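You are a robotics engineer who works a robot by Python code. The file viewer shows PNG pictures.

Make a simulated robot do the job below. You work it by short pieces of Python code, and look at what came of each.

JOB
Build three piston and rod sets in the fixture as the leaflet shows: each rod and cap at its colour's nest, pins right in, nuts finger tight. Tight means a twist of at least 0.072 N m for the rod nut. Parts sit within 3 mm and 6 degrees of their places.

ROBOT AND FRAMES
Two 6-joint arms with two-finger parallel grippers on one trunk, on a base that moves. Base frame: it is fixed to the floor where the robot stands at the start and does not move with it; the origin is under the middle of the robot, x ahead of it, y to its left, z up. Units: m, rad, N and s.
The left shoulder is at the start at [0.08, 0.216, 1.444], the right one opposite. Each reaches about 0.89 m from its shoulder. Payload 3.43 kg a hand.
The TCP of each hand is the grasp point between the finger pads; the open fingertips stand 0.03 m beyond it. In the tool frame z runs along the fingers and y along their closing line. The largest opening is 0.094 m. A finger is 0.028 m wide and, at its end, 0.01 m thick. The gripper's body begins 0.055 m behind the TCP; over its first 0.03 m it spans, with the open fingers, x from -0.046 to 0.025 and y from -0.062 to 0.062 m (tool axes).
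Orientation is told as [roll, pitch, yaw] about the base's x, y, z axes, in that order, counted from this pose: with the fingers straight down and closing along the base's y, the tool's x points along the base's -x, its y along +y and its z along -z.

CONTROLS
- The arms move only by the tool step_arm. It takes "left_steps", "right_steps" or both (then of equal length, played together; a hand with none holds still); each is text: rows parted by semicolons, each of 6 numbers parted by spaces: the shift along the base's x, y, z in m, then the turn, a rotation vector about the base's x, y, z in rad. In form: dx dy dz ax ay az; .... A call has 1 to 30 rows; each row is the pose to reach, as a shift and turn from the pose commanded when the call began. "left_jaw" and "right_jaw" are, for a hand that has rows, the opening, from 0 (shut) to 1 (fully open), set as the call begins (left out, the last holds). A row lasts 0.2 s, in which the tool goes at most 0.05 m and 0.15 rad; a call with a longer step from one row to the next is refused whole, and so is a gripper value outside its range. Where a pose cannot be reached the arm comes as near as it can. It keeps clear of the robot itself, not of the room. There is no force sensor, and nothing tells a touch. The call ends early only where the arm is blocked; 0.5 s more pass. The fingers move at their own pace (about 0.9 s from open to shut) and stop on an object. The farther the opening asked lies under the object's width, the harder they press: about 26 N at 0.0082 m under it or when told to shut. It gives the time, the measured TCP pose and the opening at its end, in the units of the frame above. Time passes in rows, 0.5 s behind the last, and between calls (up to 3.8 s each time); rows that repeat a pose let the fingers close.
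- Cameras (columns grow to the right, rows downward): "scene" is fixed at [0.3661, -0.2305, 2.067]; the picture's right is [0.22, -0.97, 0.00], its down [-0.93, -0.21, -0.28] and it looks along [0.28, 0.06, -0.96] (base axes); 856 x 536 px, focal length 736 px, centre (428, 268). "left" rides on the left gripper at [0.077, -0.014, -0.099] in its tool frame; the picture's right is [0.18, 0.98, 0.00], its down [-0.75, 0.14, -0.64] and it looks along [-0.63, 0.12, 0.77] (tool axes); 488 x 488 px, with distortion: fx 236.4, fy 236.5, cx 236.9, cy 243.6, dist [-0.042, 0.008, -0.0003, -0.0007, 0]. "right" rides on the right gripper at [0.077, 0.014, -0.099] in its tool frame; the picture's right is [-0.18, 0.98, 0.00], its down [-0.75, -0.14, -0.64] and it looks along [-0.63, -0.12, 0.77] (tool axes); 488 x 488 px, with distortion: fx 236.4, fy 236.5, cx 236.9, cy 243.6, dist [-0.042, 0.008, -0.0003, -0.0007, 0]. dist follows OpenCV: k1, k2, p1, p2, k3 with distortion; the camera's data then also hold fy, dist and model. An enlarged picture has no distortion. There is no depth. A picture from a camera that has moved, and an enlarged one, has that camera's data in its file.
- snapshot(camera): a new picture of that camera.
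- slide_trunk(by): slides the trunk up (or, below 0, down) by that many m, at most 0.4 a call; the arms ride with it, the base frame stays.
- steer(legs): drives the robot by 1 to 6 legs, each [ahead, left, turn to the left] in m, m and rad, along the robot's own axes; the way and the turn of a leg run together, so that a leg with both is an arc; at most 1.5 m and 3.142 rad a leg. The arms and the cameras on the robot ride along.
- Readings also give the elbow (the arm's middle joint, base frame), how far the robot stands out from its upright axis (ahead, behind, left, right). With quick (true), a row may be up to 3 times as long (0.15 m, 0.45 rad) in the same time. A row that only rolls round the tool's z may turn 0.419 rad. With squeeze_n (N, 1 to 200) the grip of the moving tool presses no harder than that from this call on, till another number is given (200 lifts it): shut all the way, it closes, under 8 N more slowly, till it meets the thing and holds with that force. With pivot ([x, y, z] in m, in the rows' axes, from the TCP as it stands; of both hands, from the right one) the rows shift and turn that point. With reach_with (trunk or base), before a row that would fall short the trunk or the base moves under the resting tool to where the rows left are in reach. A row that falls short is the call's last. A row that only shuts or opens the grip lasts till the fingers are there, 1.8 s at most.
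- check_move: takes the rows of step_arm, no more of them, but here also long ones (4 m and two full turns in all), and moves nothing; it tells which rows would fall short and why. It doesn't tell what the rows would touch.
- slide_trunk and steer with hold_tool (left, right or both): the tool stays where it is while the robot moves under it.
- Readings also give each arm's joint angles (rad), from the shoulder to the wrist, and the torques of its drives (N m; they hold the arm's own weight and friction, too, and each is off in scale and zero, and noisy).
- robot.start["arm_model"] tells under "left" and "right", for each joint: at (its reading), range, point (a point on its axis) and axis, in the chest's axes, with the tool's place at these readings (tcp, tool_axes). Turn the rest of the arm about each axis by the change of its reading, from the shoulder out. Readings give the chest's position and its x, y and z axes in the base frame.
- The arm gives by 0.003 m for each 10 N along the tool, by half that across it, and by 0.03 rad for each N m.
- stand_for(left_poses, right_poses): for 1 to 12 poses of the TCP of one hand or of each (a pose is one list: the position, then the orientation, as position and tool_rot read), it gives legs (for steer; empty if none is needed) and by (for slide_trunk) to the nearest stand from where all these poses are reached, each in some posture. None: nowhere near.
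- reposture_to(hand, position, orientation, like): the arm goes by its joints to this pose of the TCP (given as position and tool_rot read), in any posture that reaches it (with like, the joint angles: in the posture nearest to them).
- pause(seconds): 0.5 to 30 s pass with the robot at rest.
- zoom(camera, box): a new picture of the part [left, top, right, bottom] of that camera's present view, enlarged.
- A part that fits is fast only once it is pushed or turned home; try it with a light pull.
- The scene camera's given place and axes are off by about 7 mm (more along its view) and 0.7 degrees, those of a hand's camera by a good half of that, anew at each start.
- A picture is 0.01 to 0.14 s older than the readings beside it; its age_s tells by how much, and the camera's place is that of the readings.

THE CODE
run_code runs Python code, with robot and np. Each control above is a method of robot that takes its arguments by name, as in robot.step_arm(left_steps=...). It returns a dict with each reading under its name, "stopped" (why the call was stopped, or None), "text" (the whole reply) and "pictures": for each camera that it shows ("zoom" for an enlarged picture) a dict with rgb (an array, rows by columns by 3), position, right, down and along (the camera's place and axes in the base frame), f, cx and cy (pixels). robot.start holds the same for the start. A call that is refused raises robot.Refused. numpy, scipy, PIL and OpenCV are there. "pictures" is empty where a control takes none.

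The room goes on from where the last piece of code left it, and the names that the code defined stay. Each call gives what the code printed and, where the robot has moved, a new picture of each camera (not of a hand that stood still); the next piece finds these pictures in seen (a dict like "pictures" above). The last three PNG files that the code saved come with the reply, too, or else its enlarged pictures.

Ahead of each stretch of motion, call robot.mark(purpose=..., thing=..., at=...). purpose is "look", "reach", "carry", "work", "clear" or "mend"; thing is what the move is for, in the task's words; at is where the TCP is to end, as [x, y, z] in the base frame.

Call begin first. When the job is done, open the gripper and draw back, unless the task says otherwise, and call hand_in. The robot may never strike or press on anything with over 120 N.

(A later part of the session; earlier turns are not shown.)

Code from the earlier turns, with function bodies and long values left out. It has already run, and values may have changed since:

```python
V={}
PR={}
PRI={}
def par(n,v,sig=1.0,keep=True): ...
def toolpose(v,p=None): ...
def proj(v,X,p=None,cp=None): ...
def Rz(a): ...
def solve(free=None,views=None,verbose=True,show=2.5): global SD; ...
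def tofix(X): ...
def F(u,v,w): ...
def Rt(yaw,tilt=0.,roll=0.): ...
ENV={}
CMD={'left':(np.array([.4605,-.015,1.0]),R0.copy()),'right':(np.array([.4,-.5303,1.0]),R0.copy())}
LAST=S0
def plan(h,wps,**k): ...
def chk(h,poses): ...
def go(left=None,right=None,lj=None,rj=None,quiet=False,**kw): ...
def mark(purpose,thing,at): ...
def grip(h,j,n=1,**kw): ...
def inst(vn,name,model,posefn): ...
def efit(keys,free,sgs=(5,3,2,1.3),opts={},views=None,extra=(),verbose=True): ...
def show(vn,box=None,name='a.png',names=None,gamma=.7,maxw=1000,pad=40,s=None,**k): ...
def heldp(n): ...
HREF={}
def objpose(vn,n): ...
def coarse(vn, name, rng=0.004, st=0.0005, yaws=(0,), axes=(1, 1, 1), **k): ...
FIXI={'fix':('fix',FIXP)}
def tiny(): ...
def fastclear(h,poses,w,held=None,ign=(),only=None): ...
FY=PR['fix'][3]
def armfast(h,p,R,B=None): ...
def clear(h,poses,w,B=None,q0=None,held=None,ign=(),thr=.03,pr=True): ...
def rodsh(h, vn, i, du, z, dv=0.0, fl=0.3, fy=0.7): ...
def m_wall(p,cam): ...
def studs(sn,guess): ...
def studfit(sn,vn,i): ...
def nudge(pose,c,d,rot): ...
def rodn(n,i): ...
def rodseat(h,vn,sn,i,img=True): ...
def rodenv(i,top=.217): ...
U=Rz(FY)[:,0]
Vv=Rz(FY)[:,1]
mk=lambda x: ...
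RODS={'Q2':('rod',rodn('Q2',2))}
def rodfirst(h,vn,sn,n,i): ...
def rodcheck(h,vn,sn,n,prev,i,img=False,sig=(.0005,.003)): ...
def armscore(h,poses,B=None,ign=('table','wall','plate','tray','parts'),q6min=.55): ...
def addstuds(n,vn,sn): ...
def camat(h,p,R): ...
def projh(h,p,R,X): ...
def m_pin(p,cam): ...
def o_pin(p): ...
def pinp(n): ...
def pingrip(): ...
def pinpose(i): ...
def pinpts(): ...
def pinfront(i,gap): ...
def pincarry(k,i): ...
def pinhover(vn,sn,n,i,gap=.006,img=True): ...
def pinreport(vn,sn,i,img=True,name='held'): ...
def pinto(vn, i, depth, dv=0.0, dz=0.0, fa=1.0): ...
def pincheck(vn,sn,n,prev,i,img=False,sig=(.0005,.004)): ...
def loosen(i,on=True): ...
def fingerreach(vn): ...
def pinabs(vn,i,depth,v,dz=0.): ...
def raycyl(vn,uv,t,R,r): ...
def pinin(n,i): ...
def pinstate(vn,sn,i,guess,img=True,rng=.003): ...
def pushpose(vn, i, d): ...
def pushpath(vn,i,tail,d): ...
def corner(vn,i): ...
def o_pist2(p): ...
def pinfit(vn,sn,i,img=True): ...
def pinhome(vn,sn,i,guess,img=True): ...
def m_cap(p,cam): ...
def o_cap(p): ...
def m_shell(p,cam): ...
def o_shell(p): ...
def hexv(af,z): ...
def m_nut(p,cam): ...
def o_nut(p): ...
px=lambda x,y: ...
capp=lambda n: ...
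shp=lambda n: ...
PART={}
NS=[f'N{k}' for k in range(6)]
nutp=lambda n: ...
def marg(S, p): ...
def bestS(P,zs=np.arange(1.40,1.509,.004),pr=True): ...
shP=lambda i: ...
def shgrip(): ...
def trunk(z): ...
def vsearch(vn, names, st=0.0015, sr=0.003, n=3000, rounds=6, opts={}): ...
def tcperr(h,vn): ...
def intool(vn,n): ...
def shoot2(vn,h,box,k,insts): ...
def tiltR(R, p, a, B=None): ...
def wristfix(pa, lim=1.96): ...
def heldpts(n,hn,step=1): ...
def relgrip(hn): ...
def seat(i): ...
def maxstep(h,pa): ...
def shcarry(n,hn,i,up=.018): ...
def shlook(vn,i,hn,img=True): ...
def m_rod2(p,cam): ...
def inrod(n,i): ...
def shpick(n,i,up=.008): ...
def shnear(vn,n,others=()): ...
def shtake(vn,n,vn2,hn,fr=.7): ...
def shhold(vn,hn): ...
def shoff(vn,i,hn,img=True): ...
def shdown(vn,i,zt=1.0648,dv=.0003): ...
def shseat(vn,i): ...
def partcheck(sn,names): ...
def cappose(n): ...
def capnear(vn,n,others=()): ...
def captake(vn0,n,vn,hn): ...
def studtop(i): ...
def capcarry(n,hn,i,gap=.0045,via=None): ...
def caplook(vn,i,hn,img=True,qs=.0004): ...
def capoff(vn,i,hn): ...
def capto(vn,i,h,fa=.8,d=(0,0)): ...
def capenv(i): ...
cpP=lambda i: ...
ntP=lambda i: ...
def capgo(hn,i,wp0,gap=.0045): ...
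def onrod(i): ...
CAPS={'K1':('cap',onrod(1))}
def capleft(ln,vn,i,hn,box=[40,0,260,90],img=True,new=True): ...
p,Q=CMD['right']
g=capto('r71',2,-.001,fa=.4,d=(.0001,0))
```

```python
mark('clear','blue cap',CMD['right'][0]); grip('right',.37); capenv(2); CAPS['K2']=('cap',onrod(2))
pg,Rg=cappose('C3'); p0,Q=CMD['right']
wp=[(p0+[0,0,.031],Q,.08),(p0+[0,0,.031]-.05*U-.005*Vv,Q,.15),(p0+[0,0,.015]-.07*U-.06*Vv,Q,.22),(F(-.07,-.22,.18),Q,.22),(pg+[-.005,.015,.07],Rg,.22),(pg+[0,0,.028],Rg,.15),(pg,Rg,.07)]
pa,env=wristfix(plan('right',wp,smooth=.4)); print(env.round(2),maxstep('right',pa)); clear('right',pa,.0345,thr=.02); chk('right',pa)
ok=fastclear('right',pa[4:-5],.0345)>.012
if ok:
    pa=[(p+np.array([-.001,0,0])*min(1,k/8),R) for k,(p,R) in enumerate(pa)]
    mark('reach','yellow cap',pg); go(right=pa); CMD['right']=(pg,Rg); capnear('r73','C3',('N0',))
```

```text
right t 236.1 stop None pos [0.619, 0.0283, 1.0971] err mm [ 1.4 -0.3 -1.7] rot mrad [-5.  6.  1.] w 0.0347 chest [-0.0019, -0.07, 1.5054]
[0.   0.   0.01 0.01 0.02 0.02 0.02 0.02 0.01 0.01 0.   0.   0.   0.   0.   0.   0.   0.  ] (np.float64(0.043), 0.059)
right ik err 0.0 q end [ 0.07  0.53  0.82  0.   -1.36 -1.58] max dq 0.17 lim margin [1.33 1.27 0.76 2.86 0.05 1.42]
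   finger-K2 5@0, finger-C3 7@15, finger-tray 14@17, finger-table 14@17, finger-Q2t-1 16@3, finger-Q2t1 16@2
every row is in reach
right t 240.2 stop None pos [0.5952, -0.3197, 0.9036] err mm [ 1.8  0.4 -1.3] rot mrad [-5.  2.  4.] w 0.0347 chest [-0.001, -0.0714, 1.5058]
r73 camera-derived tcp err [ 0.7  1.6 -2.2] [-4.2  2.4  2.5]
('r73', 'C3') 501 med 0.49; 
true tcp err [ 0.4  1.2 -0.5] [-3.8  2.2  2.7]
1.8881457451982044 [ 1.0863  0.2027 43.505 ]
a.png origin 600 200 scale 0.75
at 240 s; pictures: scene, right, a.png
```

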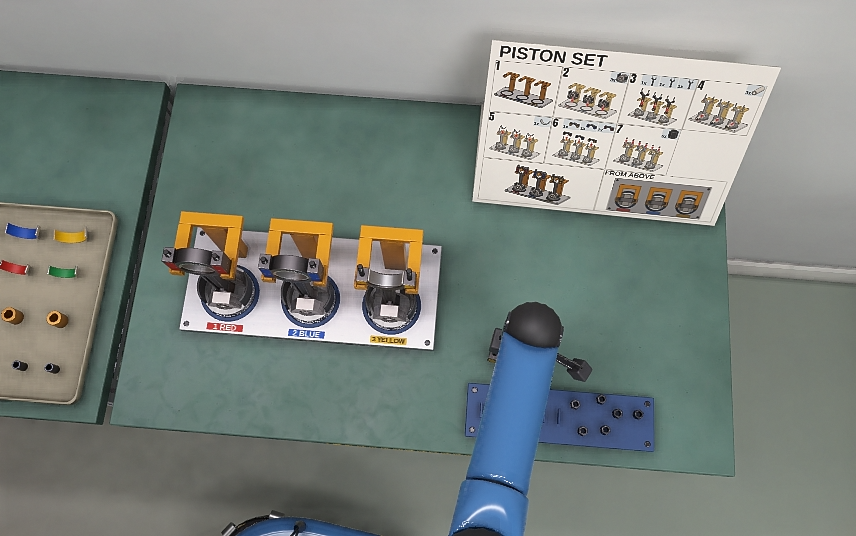

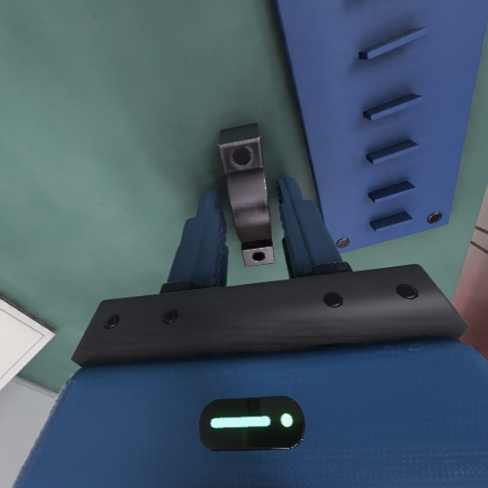

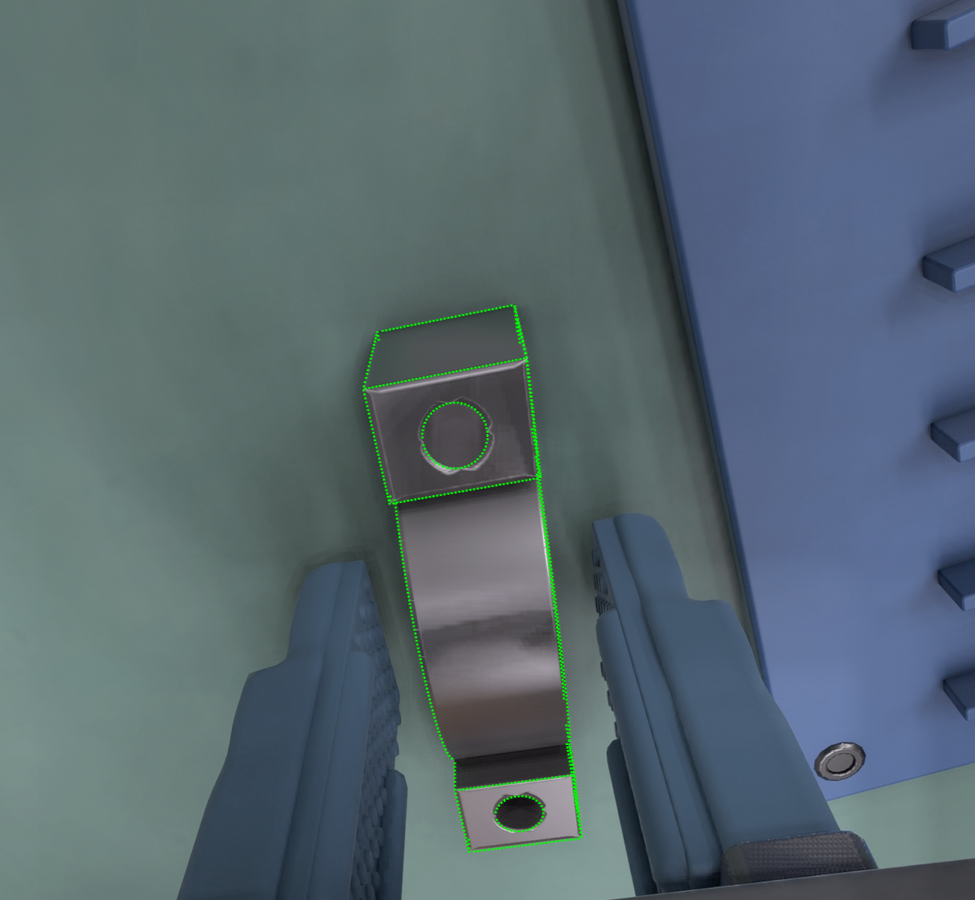

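```python
captake('r73','C3','r74','hc3'); ENV.pop('C3'); tiny()
CMD['right']=(CMD['right'][0]+[.0005,-.0012,-.0008],CMD['right'][1]); p0,Q=CMD['right']
pa=capgo('hc3',3,[(p0+[0,0,.04],Q,.12),(F(-.055,-.255,.215),None,.22)])
```

```text
right t 240.9 stop None pos [0.5952, -0.3197, 0.9032] err mm [ 0.8  0.4 -1.7] rot mrad [-5.  2.  2.] w 0.021 chest [-0.001, -0.0715, 1.5057]
r74 camera-derived tcp err [ 0.8  1.5 -2.6] [-4.3  2.5  1.5]
('r74', 'held') 437 med 0.63; 
hold [ 1.1336  0.0079 42.8167 -1.6133 -3.6987  2.2624] [0.0678 0.0649 0.1016 2.2476 1.4226 1.0122]
a.png origin 1200 700 scale 0.9
[0.   0.   0.   0.01 0.02 0.05 0.08 0.11 0.13 0.11 0.09 0.06 0.03 0.  ] (np.float64(0.043), 0.054) q6max 1.958
right ik err 0.0 q end [-0.31  0.77  1.14 -0.   -1.91 -1.39] max dq 0.13 lim margin [1.55 1.39 0.81 2.86 0.05 1.4 ]
   held-table 6@0, held-Q3t1 8@13, held-Q3t-1 8@13, finger-table 19@0, finger-tray 22@0, held-tray 23@0, finger-Q3t1 23@13, finger-Q3t-1 24@8
every row is in reach
at 241 s; pictures: scene, right, a.png, t.png
```

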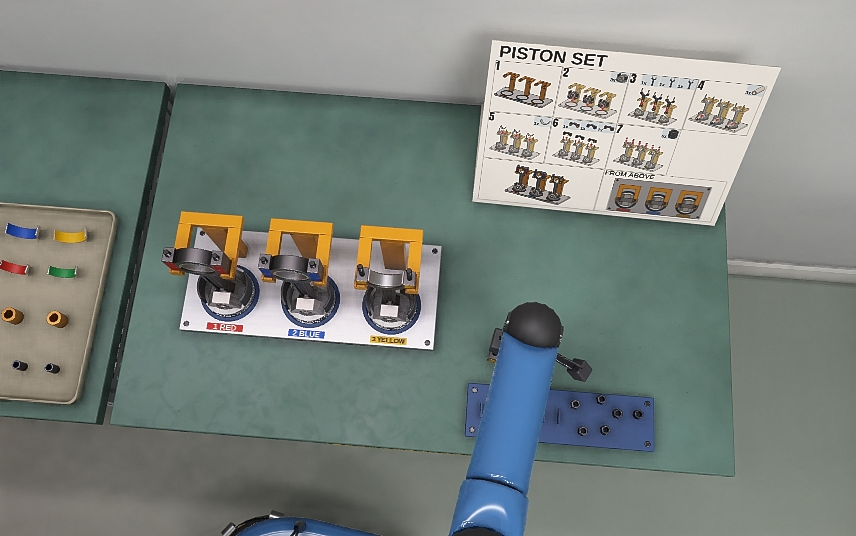

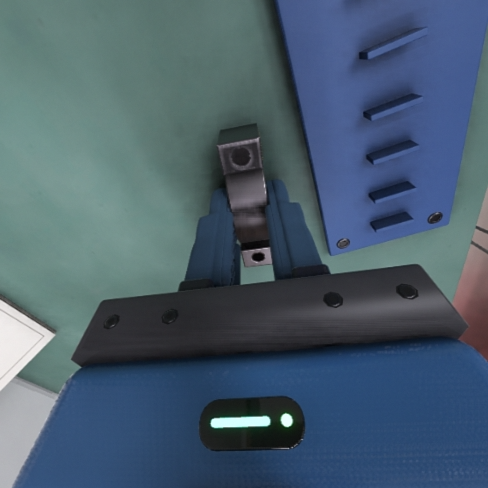

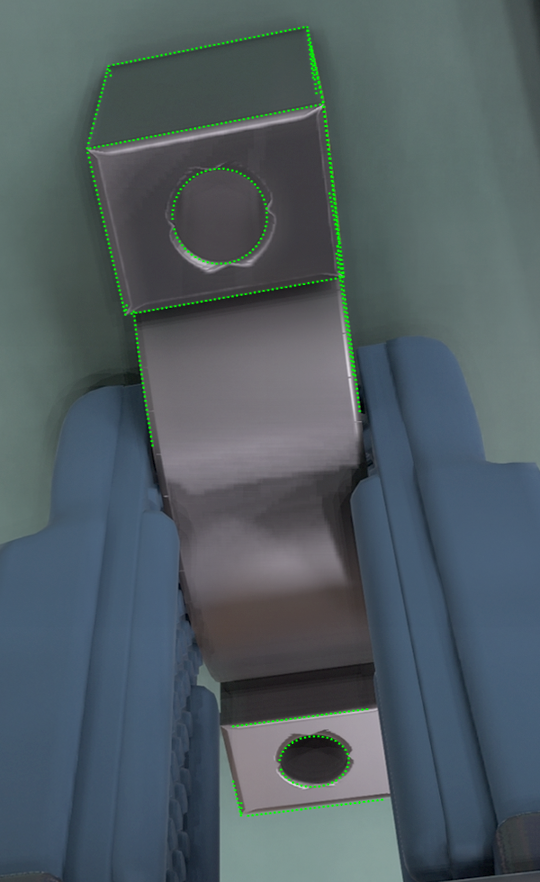

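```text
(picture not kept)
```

```python
mark('carry','yellow cap to the yellow rod',pa[-1][0]); go(right=pa)
h=caplook('r75',3,'hc3',img=False); h=capleft('l34','r75',3,'hc3')
```

```text
right t 244.2 stop None pos [0.6386, -0.1042, 1.1384] err mm [-0.1  0.1 -1.3] rot mrad [-2. -0.  0.] w 0.021 chest [-0.001, -0.0706, 1.5051]
r75 camera-derived tcp err [-1.3  1.  -1.4] [0.2 0.8 0.6]
('r75', 'Q3') 115 med 0.46; ('r75', 'fix') 968 med 0.45; ('r75', 'held') 397 med 0.52; 
true tcp err [-0.7  0.5 -1.2] [-0.4  1.5 -0.5]
holes L [-0.66  0.48 41.85] R [-0.64  0.48 42.04] rot [-3.  3.  0.] rod [ 0.05  0.08  1.89 -0.05  0.62 -9.06] hold [ 1.18  0.03 42.9  -2.88 -1.02  2.3 ]
l34 camera-derived tcp err [ 4.7 -2.4 -0.1] [-0.4  1.8  0.4]
('r75', 'Q3') 116 med 0.53; ('r75', 'fix') 967 med 0.52; ('r75', 'held') 399 med 0.49; ('l34', 'cap') 175 med 0.47; ('l34', 'Q3') 248 med 0.41; ('l34', 'K1') 365 med 0.51; 
holes L [-0.6   0.4  42.32] R [-0.66  0.4  42.47] rot [-2.  2. -1.] rod [-0.07  0.11  1.7  -0.04  0.63 -7.65] hold [ 1.21  0.04 42.8  -2.82 -1.65  2.09]
b.png origin 350 0 scale 1.2
at 244 s; pictures: scene, right, t.png, b.png
```

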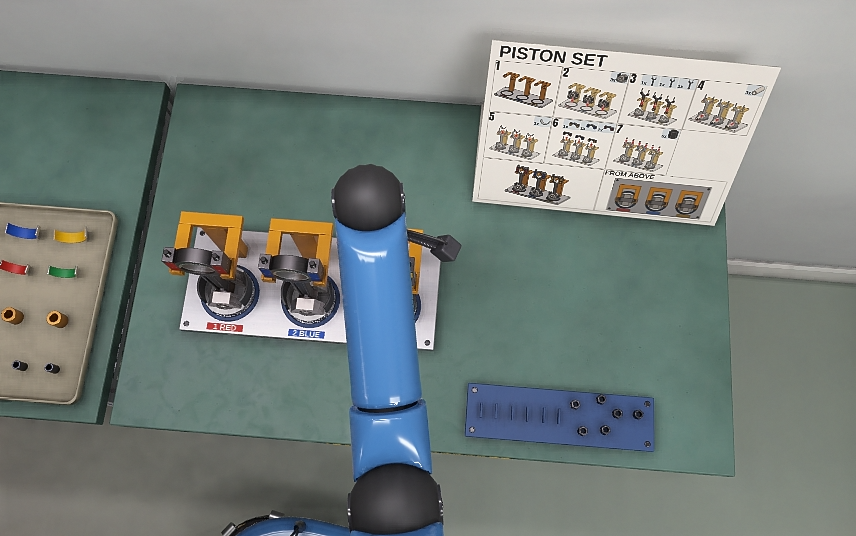

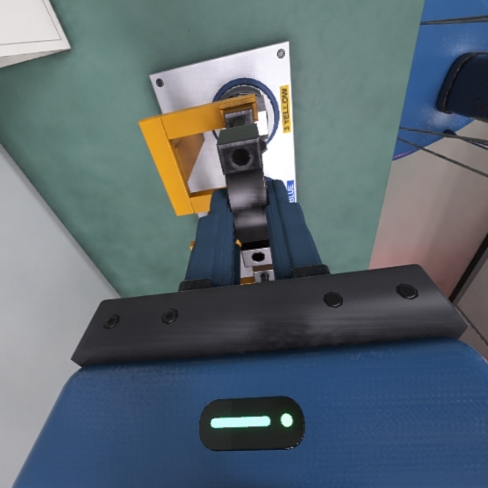

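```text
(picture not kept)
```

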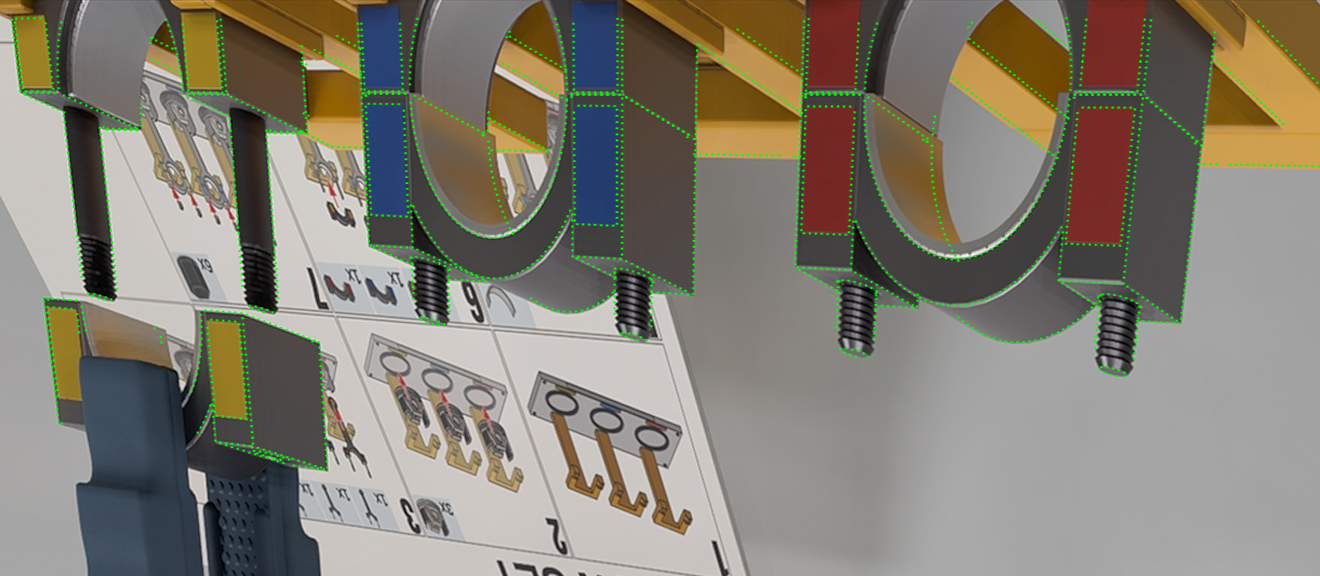

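```python
g=capto('r75',3,.0347,fa=.3,d=(-.0001,.0001)); p,Q=CMD['right']; mark('work','yellow cap onto the studs',g[0])
go(right=plan('right',[(np.r_[g[0][:2],p[2]-.002],g[1],.008),(*g,.012)],smooth=.2))
h=caplook('r76',3,'hc3',img=False); h=capleft('l35','r76',3,'hc3',img=False)
```

```text
move [ 0.5  -0.33 -7.69]
right t 246.2 stop None pos [0.6389, -0.104, 1.1315] err mm [-0.3  0.5 -0.5] rot mrad [-3.  0. -0.] w 0.021 chest [-0.0011, -0.0706, 1.5052]
r76 camera-derived tcp err [ 0.1  1.2 -0.3] [-1.6  1.1  0.3]
('r76', 'Q3') 94 med 0.51; ('r76', 'fix') 942 med 0.47; ('r76', 'held') 403 med 0.49; 
true tcp err [-0.3  0.  -0.3] [-1.   1.8 -1.2]
holes L [ 0.65 -0.4  35.24] R [ 0.71 -0.4  35.45] rot [-3.  3.  1.] rod [-0.46  0.1   1.74 -0.05  0.57 -9.95] hold [ 1.2   0.06 42.89 -3.61 -0.65  2.19]
l35 camera-derived tcp err [ 4.6 -2.4  0. ] [-0.4  1.6  0.4]
('r76', 'Q3') 93 med 0.57; ('r76', 'fix') 942 med 0.55; ('r76', 'held') 408 med 0.55; ('l35', 'cap') 164 med 0.48; ('l35', 'Q3') 228 med 0.58; ('l35', 'K1') 364 med 0.47; 
holes L [ 0.39 -0.53 35.68] R [ 0.57 -0.53 35.86] rot [-3.  3.  3.] rod [ -0.45   0.11   1.62  -0.05   0.6  -10.93] hold [ 1.25  0.11 42.78 -4.54 -0.95  1.56]
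at 246 s; pictures: scene, right, t.png
```

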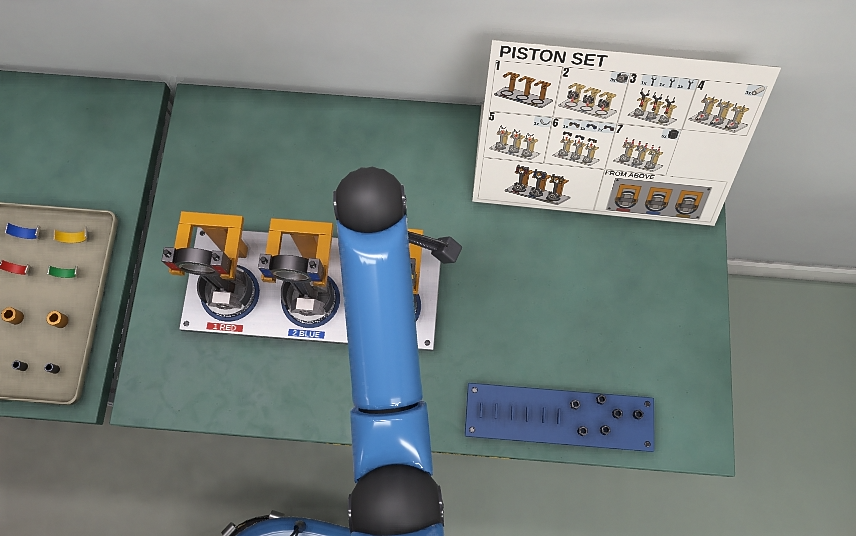

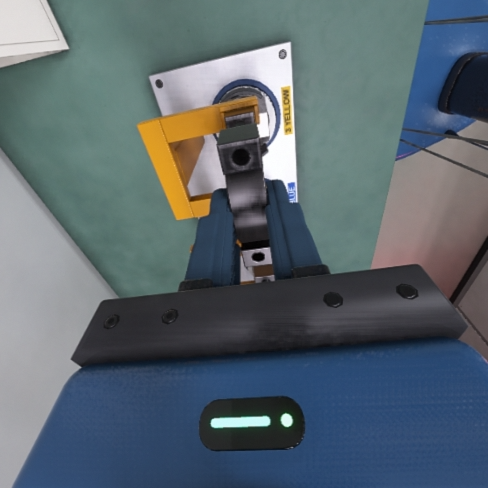

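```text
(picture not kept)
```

```python
g=capto('r76',3,-.001,fa=.4,d=(.0001,-.0001)); mark('work','yellow cap onto the yellow rod',g[0])
go(right=plan('right',[(g[0]+[0,0,.029],g[1],.02)],smooth=.1))
if LAST['right_position'][2]-CMD['right'][0][2]<.002:
    go(right=plan('right',[(g[0]+[0,0,.005],g[1],.035),(*g,.015)],smooth=.2))
h=caplook('r77',3,'hc3',img=False); h=capleft('l36','r77',3,'hc3')
```

```text
move [ -0.44   0.38 -36.77]
right t 247.1 stop None pos [0.6381, -0.1043, 1.1232] err mm [-0.6 -0.1 -1. ] rot mrad [-4.  1.  1.] w 0.021 chest [-0.001, -0.0707, 1.5051]
right t 248.6 stop None pos [0.6392, -0.1044, 1.0964] err mm [ 0.5 -0.2  1.2] rot mrad [-4.  2.  1.] w 0.021 chest [-0.0012, -0.0706, 1.5052]
r77 camera-derived tcp err [-0.6 -0.1 -0.4] [-4.4  3.   1.8]
('r77', 'Q3') 123 med 0.45; ('r77', 'fix') 994 med 0.54; ('r77', 'held') 390 med 0.59; 
true tcp err [-0.3 -0.1  0.9] [-2.1  2.2  0.2]
holes L [-0.3  -0.05 -0.3 ] R [-0.3  -0.05 -0.08] rot [-3.  6.  0.] rod [ 0.    0.02  1.7  -0.2   0.83 -8.97] hold [ 1.22  0.17 42.84 -7.74 -0.41  2.31]
l36 camera-derived tcp err [ 4.5 -2.3 -0.1] [-0.4  1.6  0.5]
('r77', 'Q3') 126 med 0.51; ('r77', 'fix') 992 med 0.59; ('r77', 'held') 388 med 0.62; ('l36', 'cap') 162 med 0.29; ('l36', 'Q3') 136 med 0.39; ('l36', 'K1') 365 med 0.51; 
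holes L [-0.29 -0.08 -0.03] R [-0.29 -0.08  0.11] rot [-2.  6. -0.] rod [-0.07  0.03  1.61 -0.23  0.86 -8.34] hold [ 1.22  0.18 42.77 -7.76 -1.55  1.96]
b.png origin 350 0 scale 1.2
at 249 s; pictures: scene, right, t.png, b.png
```

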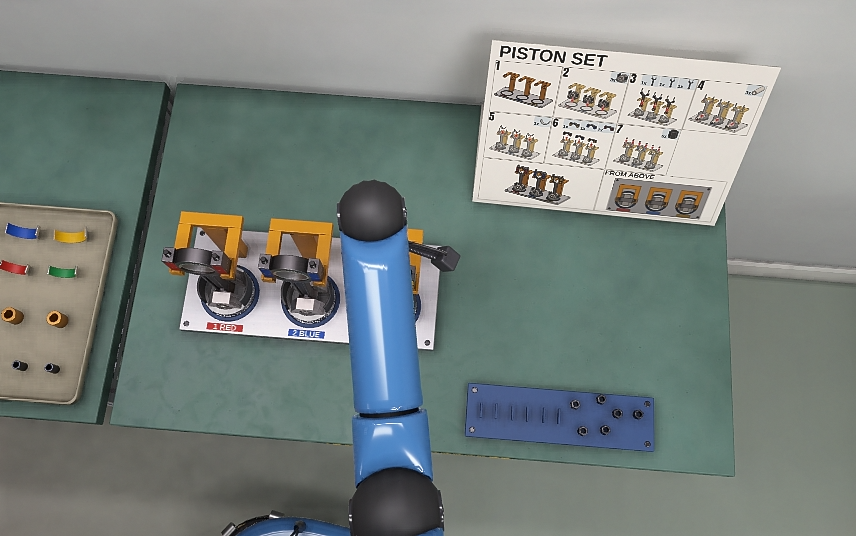

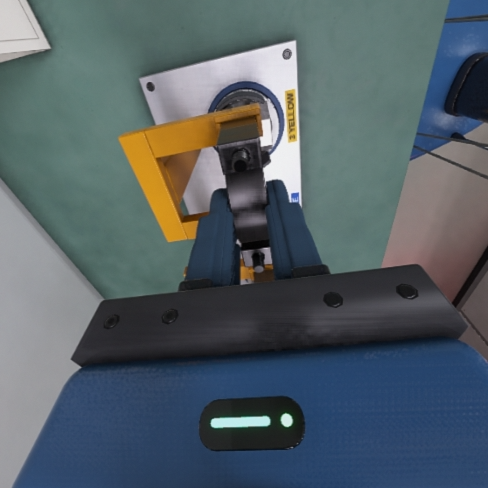

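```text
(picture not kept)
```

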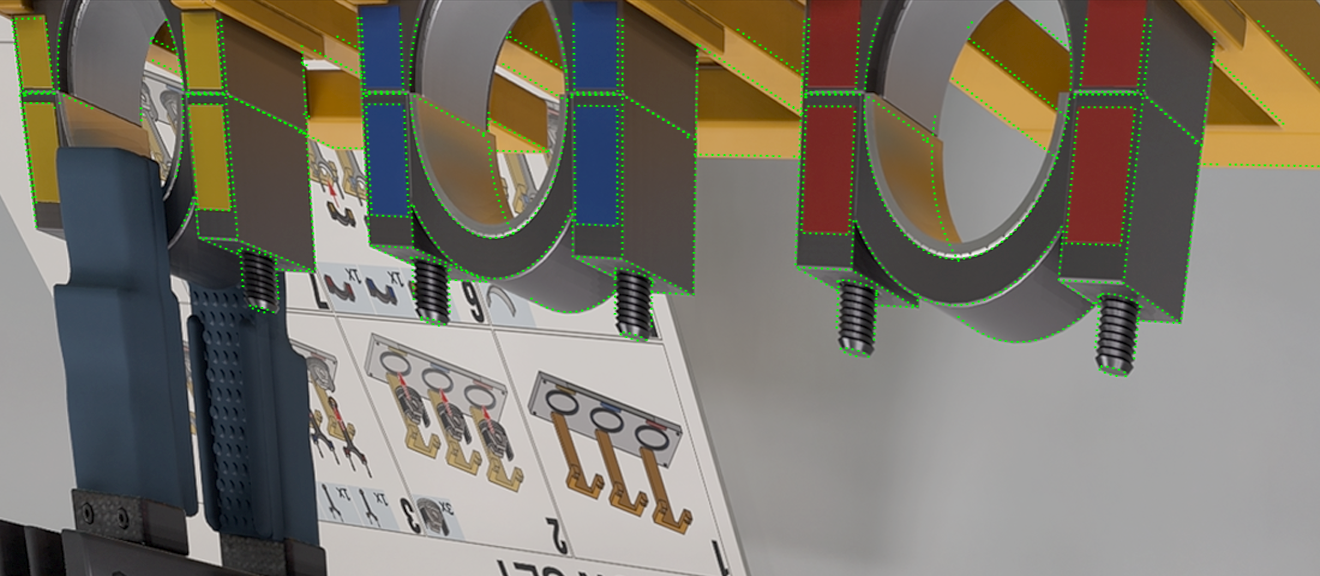

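```python
mark('clear','yellow cap',CMD['right'][0]); grip('right',.37); capenv(3); CAPS['K3']=('cap',onrod(3))
print(LAST['right_joint torques'])
NG=.0352   # TCP above the nut's underside
def nutpose(n,lim=2.8):
    t,R=nutp(n)(PR,None); p=t+[0,0,NG]; S=armfast('right',p,Rt(0,0))['S']; q1=-np.arctan2(p[1]-S[1],p[0]-S[0])
    c=[PR[n][2]+np.pi/6+k*np.pi/3 for k in range(-1,5)]; c=[y for y in c if y+q1<lim][::-1]
    for y in c[:3]:
        d=fastclear('right',[(p,Rt(y,0))],.023,only=[m for m in NS if m in ENV and m!=n] or ['table']); print(n,'yaw',round(y,3),'q7',round(-(y+q1),2),'clear of other nuts',round(d*1000,1))
        if d>.004: return p,Rt(y,0),y
pg,Rg,yg=nutpose('N5'); p0,Q=CMD['right']
wp=[(p0+[0,0,.031],Q,.08),(p0+[0,0,.031]-.045*U-.01*Vv,Q,.15),(p0+[0,0,.005]-.07*U-.09*Vv,Rt(1.8,0),.22),(pg+[0,.015,.06],Rg,.22),(pg+[0,0,.025],Rg,.14),(pg+[0,0,.008],Rg,.06)]
pa,env=wristfix(plan('right',wp,smooth=.4)); print(env.round(2),maxstep('right',pa)); clear('right',pa[:6],.0345,thr=.02); clear('right',pa[6:]+[(pg,Rg)],.023,thr=.02); chk('right',pa+[(pg,Rg)]); tiny()
```

```text
right t 249.3 stop None pos [0.639, -0.1037, 1.096] err mm [0.3 0.5 0.8] rot mrad [-4.  2.  1.] w 0.0348 chest [-0.0013, -0.0705, 1.5052]
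[-0.07, 14.29, 0.14, 8.42, 0.15, -0.07, 0.03]
N5 yaw 2.111 q7 -2.58 clear of other nuts 6.6
[0.01 0.02 0.04 0.06 0.07 0.07 0.06 0.04 0.02 0.01 0.   0.   0.   0.   0.   0.   0.   0.  ] (np.float64(0.044), 0.046)
right ik err 0.0 q end [-0.2   0.49  1.54 -0.   -1.96 -1.58] max dq 0.15 lim margin [1.55 1.42 1.03 2.86 0.05 1.42]
   finger-K3 6@1, finger-Q3t-1 9@3, finger-Q3t1 18@0, finger-Q3a 18@0
right ik err 0.0 q end [ 0.47  0.61  0.68  0.   -1.29 -2.58] max dq 0.14 lim margin [1.4  1.55 0.65 2.86 0.07 0.42]
   finger-N5 1@12, finger-tray 6@12, finger-N4 7@12, finger-table 13@12
every row is in reach
at 249 s; pictures: scene, right, t.png
```

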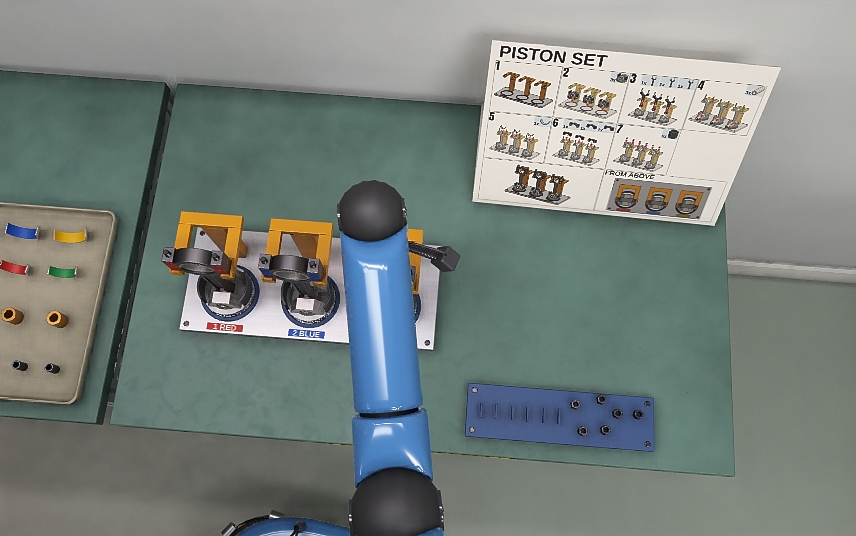

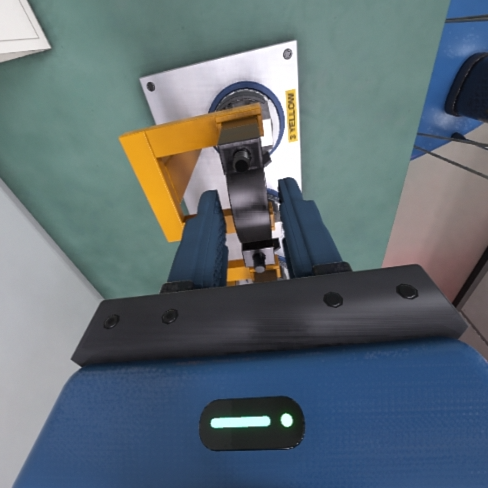

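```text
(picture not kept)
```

```python
mark('reach','nut',pg); go(right=pa)
def nutnear(vn,n,img=True):
    ns=[m for m in NS if m in ENV]; shoot2(vn,'right',[20,0,470,285],5,{k:PART[k] for k in ns})
    b=vsearch(vn,ns,st=.002,sr=.002); PRI['v_'+vn]=(np.zeros(6),np.array([.002,.002,.0015]+[.002]*3)); PRI[n]=(PR[n].copy(),np.array([.0004,.0004,.05]))
    efit([(vn,k) for k in ns],['v_'+vn,n],sgs=(2.5,1.8,1.3)); tcperr('right',vn); a,Q=intool(vn,n); print(round(b[0],2),'nut in tool',(a*1000).round(2),'flat angle',round((np.arctan2(Q[1,0],Q[0,0]))%(np.pi/3)-np.pi/6,3))
    if img: show(vn,[700,500,1900,1300],'a.png',s=.85)
    else: tiny()
nutnear('r78','N5')
```

```text
right t 253.2 stop None pos [0.5541, -0.5304, 0.9118] err mm [ 0.7 -2.9 -0.5] rot mrad [-5. -1. -2.] w 0.0348 chest [-0.0015, -0.0709, 1.5052]
r78 camera-derived tcp err [-0.5 -0.9  0.2] [-4.2 -1.  -1.6]
('r78', 'N1') 5 med 0.29; ('r78', 'N3') 91 med 0.44; ('r78', 'N4') 103 med 0.44; ('r78', 'N5') 123 med 0.67; 
true tcp err [-0.3  1.2  0.3] [-3.6 -0.3 -2.6]
2.11 nut in tool [ 0.92  0.28 43.48] flat angle 0.027
a.png origin 700 500 scale 0.85
at 253 s; pictures: scene, right, a.png
```

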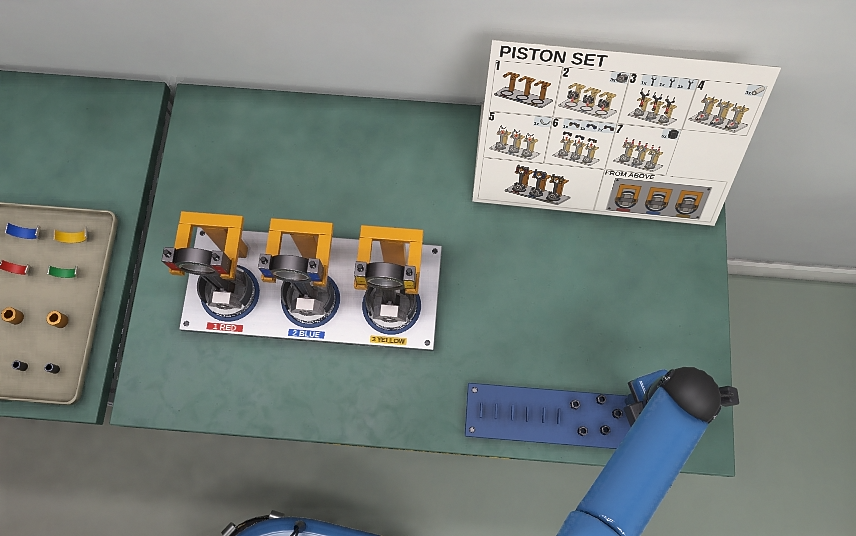

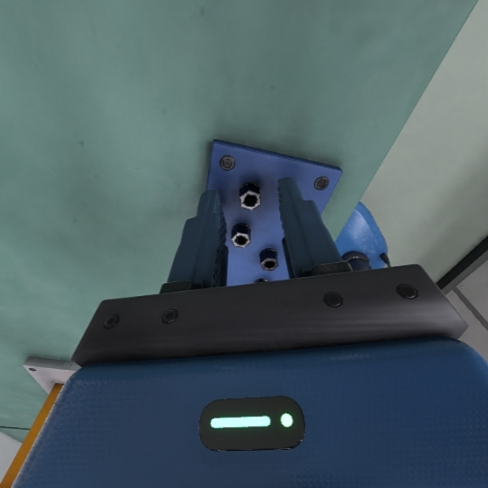

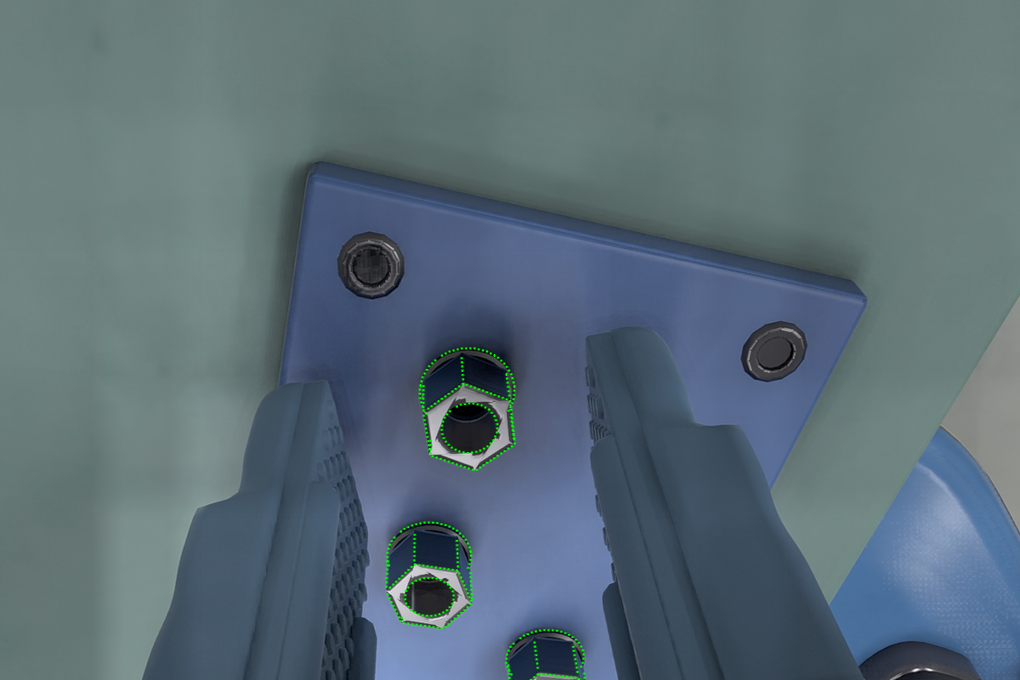

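```python
QN_=np.array([[0,1,0],[1,0,0],[0,0,-1.]])   # nut x along the closing line
def nutdown(vn,n,fr=1.):
    tt,RR=toolpose(vn); t,R=objpose(vn,n); a,Q=intool(vn,n); p,Qc=CMD['right']; d=t-(tt+RR@[0,0,NG]); d[:2]*=fr
    mark('reach','nut',p+d); go(right=plan('right',[(p+d,Qc,.03)],smooth=.2),rj=.245)
def nutinhand(vn,hn,z0=NG,img=True,x0=0.):
    HREF[hn]=QN_; par(hn,[x0,0,z0,0,0,0],[.0015,.0002,.0008,.005,.02,.02],keep=False); inst(vn,'held','nut',heldp(hn))
    b=coarse(vn,'held',rng=.0016,st=.0002,axes=(1,1,0)); PR[hn][:3]+=b[1]@toolpose(vn)[1]
    efit([(vn,'held')],[hn],sgs=(2.5,1.8,1.3),verbose=False); print('hold',(PR[hn]*1000).round(2),(SD[hn]*1000).round(2))
    if img: show(vn,[1300,950,1700,1350],'a.png',s=2)
def nuttake(vn0,n,vn,hn,img=True):
    grip('right',0); ns=[m for m in NS if m in ENV and m!=n]; ENV.pop(n)
    shoot2(vn,'right',[170,120,340,285],6,{}); z=PR['tray'][2]+PR['nz'][0]
    z0=toolpose(vn0)[0][2]+LAST['right_position'][2]-V[vn0]['read']['right_position'][2]-z; print('z0',z0); nutinhand(vn,hn,z0*.5+NG*.5,img)
nutdown('r78','N5'); nuttake('r78','N5','r79','hn5')
```

```text
right t 254.1 stop None pos [0.5527, -0.5288, 0.9039] err mm [-1.  -0.3 -0.1] rot mrad [-8. -1.  6.] w 0.0229 chest [-0.0015, -0.0709, 1.5052]
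right t 254.9 stop None pos [0.553, -0.5288, 0.9038] err mm [-0.7 -0.3 -0.2] rot mrad [-8. -1.  6.] w 0.012 chest [-0.0012, -0.0701, 1.5072]
r79 camera-derived tcp err [ 0.1 -0.   0.7] [-6.2 -1.9  7.1]
z0 0.03547173343143262
hold [  0.94   0.03  35.45  -0.32 -16.33  13.14] [ 0.3   0.09  0.54  4.68  8.6  12.63]
a.png origin 1300 950 scale 2
at 255 s; pictures: scene, right, a.png
```

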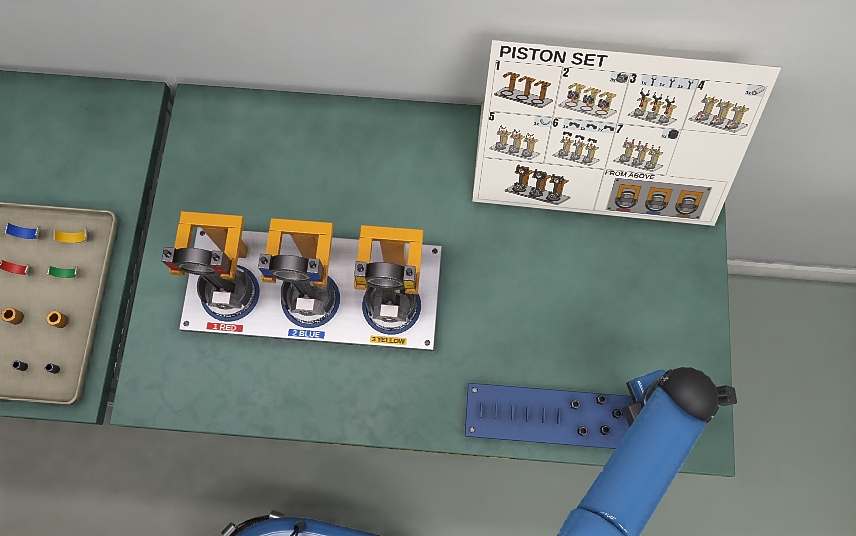

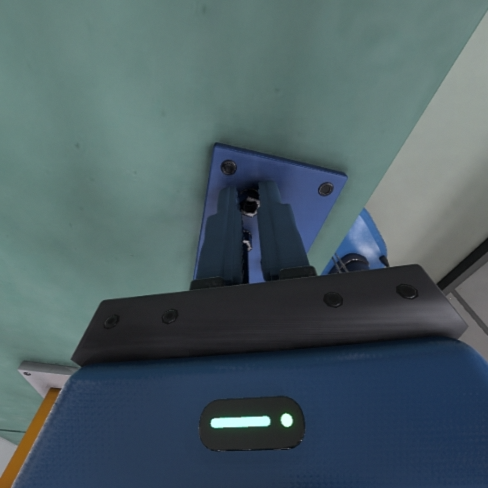

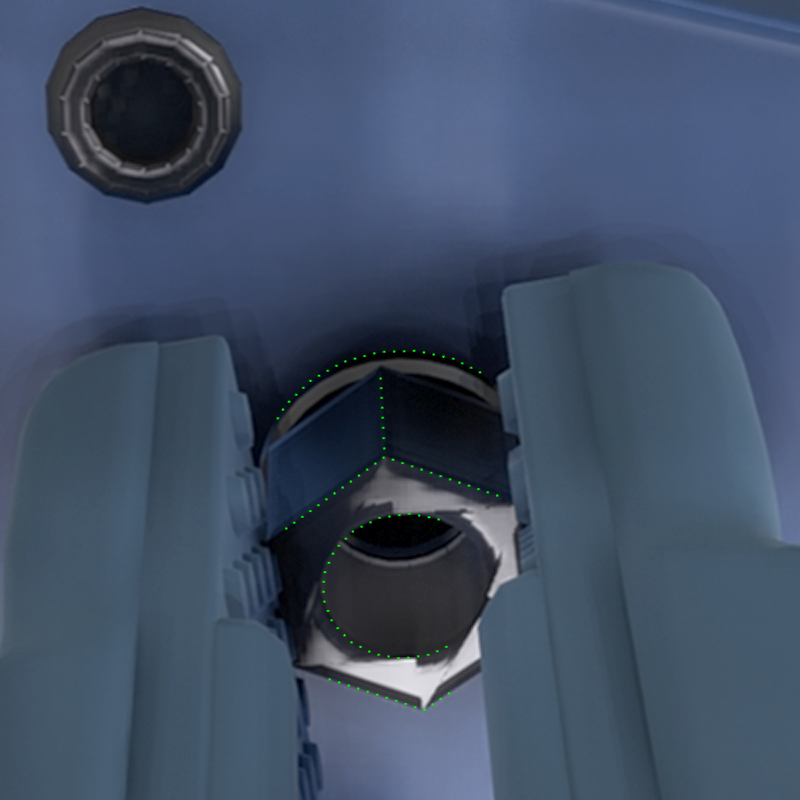

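```python
def stud(i,s): t,R=seat(i); return t+R@[0,s*.03386,PR['cd'][2]]     # on the cap's boss
ST=studtop(1)-PR['cd'][2]; print('stud stands out',ST)
def q1of(p): S=armfast('right',p,Rt(0,0))['S']; return -np.arctan2(p[1]-S[1],p[0]-S[0])
def nutcarry(hn,i,s,gap=.004,q7=-2.85,lift=True,via=None):
    p0,Q=CMD['right']; c=stud(i,s); yw=-q7-q1of(c); Rl=Rt(yw,0); ph=c+[0,0,ST+gap]-Rl@PR[hn][:3]
    y0=np.arctan2(-Q[1,0],-Q[0,0])%(2*np.pi); Rm=lambda f:Rt(y0+f*(yw-y0),0)
    wp=[(p0+[0,0,.035],Q,.11)] if lift else []
    v=tofix(c)[1]
    if via is None: via=[F(-.06,min(v-.07,-.24),.205)] if i==3 else [F(-.07,-.22,.2)]
    wp+=[(x,Rm(.75*(k+1)/len(via)),.22) for k,x in enumerate(via)]+[(ph-.035*U-.035*Vv+[0,0,.007],Rm(.95),.2),(ph+[0,0,.008],Rl,.11),(ph,Rl,.04)]
    pa,env=wristfix(plan('right',wp,smooth=.45)); print(env.round(2),maxstep('right',pa),'q6max',round(max(armfast('right',*x)['q6'] for x in pa),3)); clear('right',pa,.0127,held=heldpts('nut',hn),thr=.02); chk('right',pa); return pa
pa=nutcarry('hn5',3,-1)
p,R=pa[-1]; chk('right',[pa[4],pa[8],pa[-1]]+[(p-[0,0,.008],Rz(-a)@R) for a in np.linspace(0,5.7,16)]); tiny()
```

```text
stud stands out 0.011140807706953929
[0.   0.   0.   0.   0.   0.   0.   0.01 0.02 0.03 0.05 0.07 0.08 0.07 0.04 0.02 0.  ] (np.float64(0.043), 0.101) q6max 1.957
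right ik err 0.0 q end [-0.25  0.74  1.17  0.   -1.91 -2.85] max dq 0.14 lim margin [1.4  1.42 0.67 2.86 0.05 0.15]
   held-Q3t-1 4@16, held-tray 5@0, finger-N4 8@0, finger-Q3t-1 9@16, held-K3 10@16, finger-tray 11@0, held-table 13@0, finger-K3 15@16, held-N4 17@0, finger-table 18@0
every row is in reach
right hand would fall short: row 15, 16, 17, 18, 19 (row 15: joint 6 at its end (1 is at the shoulder); short by 0.002 m and 1.937 rad; another posture of the arm reaches the last pose; with reach_with the robot looks for a place from which the rows are in reach)
at 255 s; pictures: scene, t.png
```

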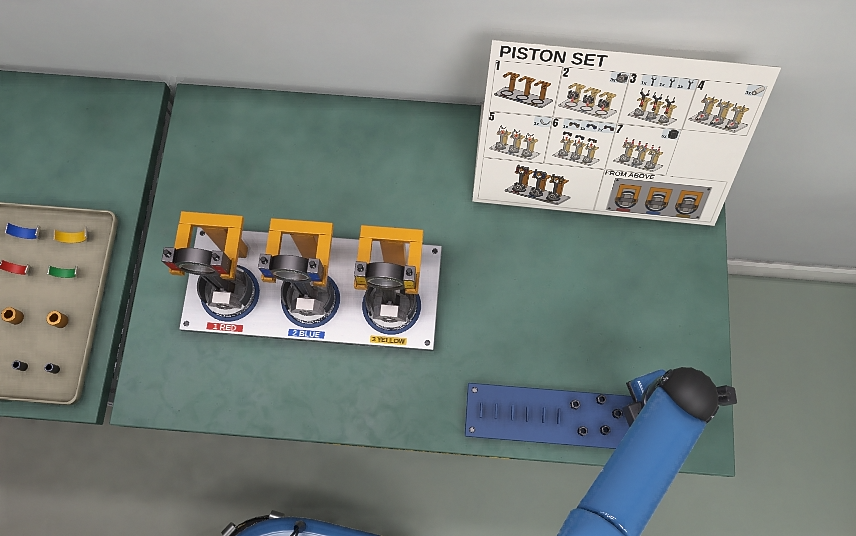

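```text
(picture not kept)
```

```python
CMD['right']=(CMD['right'][0]+[0,0,.0003],CMD['right'][1]); pa=nutcarry('hn5',3,-1)
mark('carry','nut to the yellow rod',pa[-1][0]); go(right=pa)
NUTS={}
def nutoff(vn,i,s,hn):
    t,R=objpose(vn,'held'); c=stud(i,s); tt,RR=toolpose(vn); Q=Rz(FY)
    print('nut vs seat',((t-c)@Q*1000).round(2),'axis',(R[:,2]@Q*1000).round(0)[:2],'tcp axis vs stud',((tt+RR@[0,0,.03]-c)@Q*1000).round(2),'rod',(PR[f'Q{i}']*1000).round(2),'hold',(PR[hn]*1000).round(2)); return (t-c)@Q
def nutlook(vn,ln,i,s,hn,img=True,sig=(.0006,.0002,.0006,.005,.015,.02),qs=.0004):
    q=f'Q{i}'; k=f'K{i}'; shoot2(vn,'right',[20,0,470,285],5,dict(FIXI,**RODS,**CAPS,**NUTS,held=('nut',heldp(hn))))
    PRI[q]=(PR[q].copy(),np.array([qs,qs,.0002,.0005,.001,.006])); PRI[hn]=(PR[hn].copy(),np.array(sig))
    b=vsearch(vn,[q,k,'fix']); ks=[(vn,n) for n in(q,k,'fix','held')]; efit(ks,['v_'+vn,q,hn],sgs=(3,2),verbose=False); fr=['v_'+vn,q,hn]
    if ln:
        shoot2(ln,'left',[40,0,260,90],6,dict(FIXI,**RODS,**CAPS,**NUTS,nut=('nut',lambda p,v:heldp(hn)(p,V[vn]))))
        vsearch(ln,['K1','K2','K3',q],st=.0015,sr=.001); PRI['v_'+ln]=(np.zeros(6),np.array([.002]*3+[.003]*3)); ks+=[(ln,n) for n in {'K1',q,k,'nut'}]; fr+=['v_'+ln]
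    efit(ks,fr,sgs=(2.5,1.8,1.3)); tcperr('right',vn); r=nutoff(vn,i,s,hn)
    if img:
        show(vn,[850,600,1650,1400],'a.png',s=1.1)
        if ln: u=proj(ln,stud(i,s)); show(ln,[u[0]-130,u[1]-90,u[0]+130,u[1]+170],'b.png',s=3)
    else: tiny()
    return r
d=nutlook('r80','l37',3,-1,'hn5')
```

```text
[0.   0.   0.   0.   0.   0.   0.   0.01 0.02 0.03 0.05 0.07 0.08 0.07 0.04 0.02 0.  ] (np.float64(0.043), 0.101) q6max 1.957
right ik err 0.0 q end [-0.25  0.74  1.17  0.   -1.91 -2.85] max dq 0.14 lim margin [1.4  1.42 0.68 2.86 0.05 0.15]
   held-Q3t-1 4@16, held-tray 6@0, finger-N4 8@0, finger-Q3t-1 9@16, held-K3 10@16, finger-tray 11@0, held-table 13@0, finger-K3 15@16, held-N4 17@0, finger-table 18@0
every row is in reach
right t 258.7 stop None pos [0.6442, -0.1389, 1.1321] err mm [1.9 0.2 0.5] rot mrad [-1. -4.  3.] w 0.012 chest [-0.0012, -0.0701, 1.5072]
r80 camera-derived tcp err [ 0.1  1.2 -1.6] [-1.6 -4.3  3.8]
l37 camera-derived tcp err [ 4.2 -2.4  0. ] [-0.3  1.3  0.5]
('r80', 'Q3') 351 med 0.96; ('r80', 'K3') 322 med 1.03; ('r80', 'fix') 1271 med 0.43; ('r80', 'held') 56 med 0.29; ('l37', 'K3') 268 med 0.39; ('l37', 'K1') 365 med 0.53; ('l37', 'Q3') 163 med 0.5; 
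true tcp err [0.  0.8 0.1] [-0.8 -4.7  0.8]
nut vs seat [ 0.3   0.75 15.29] axis [11. -1.] tcp axis vs stud [-0.68  0.96 20.78] rod [-0.04  0.01  1.51 -0.18 -0.09 -6.8 ] hold [  0.98   0.02  35.49  -0.53 -15.6   14.2 ]
a.png origin 850 600 scale 1.1
b.png origin 300 114 scale 3
at 259 s; pictures: scene, right, a.png, b.png
```

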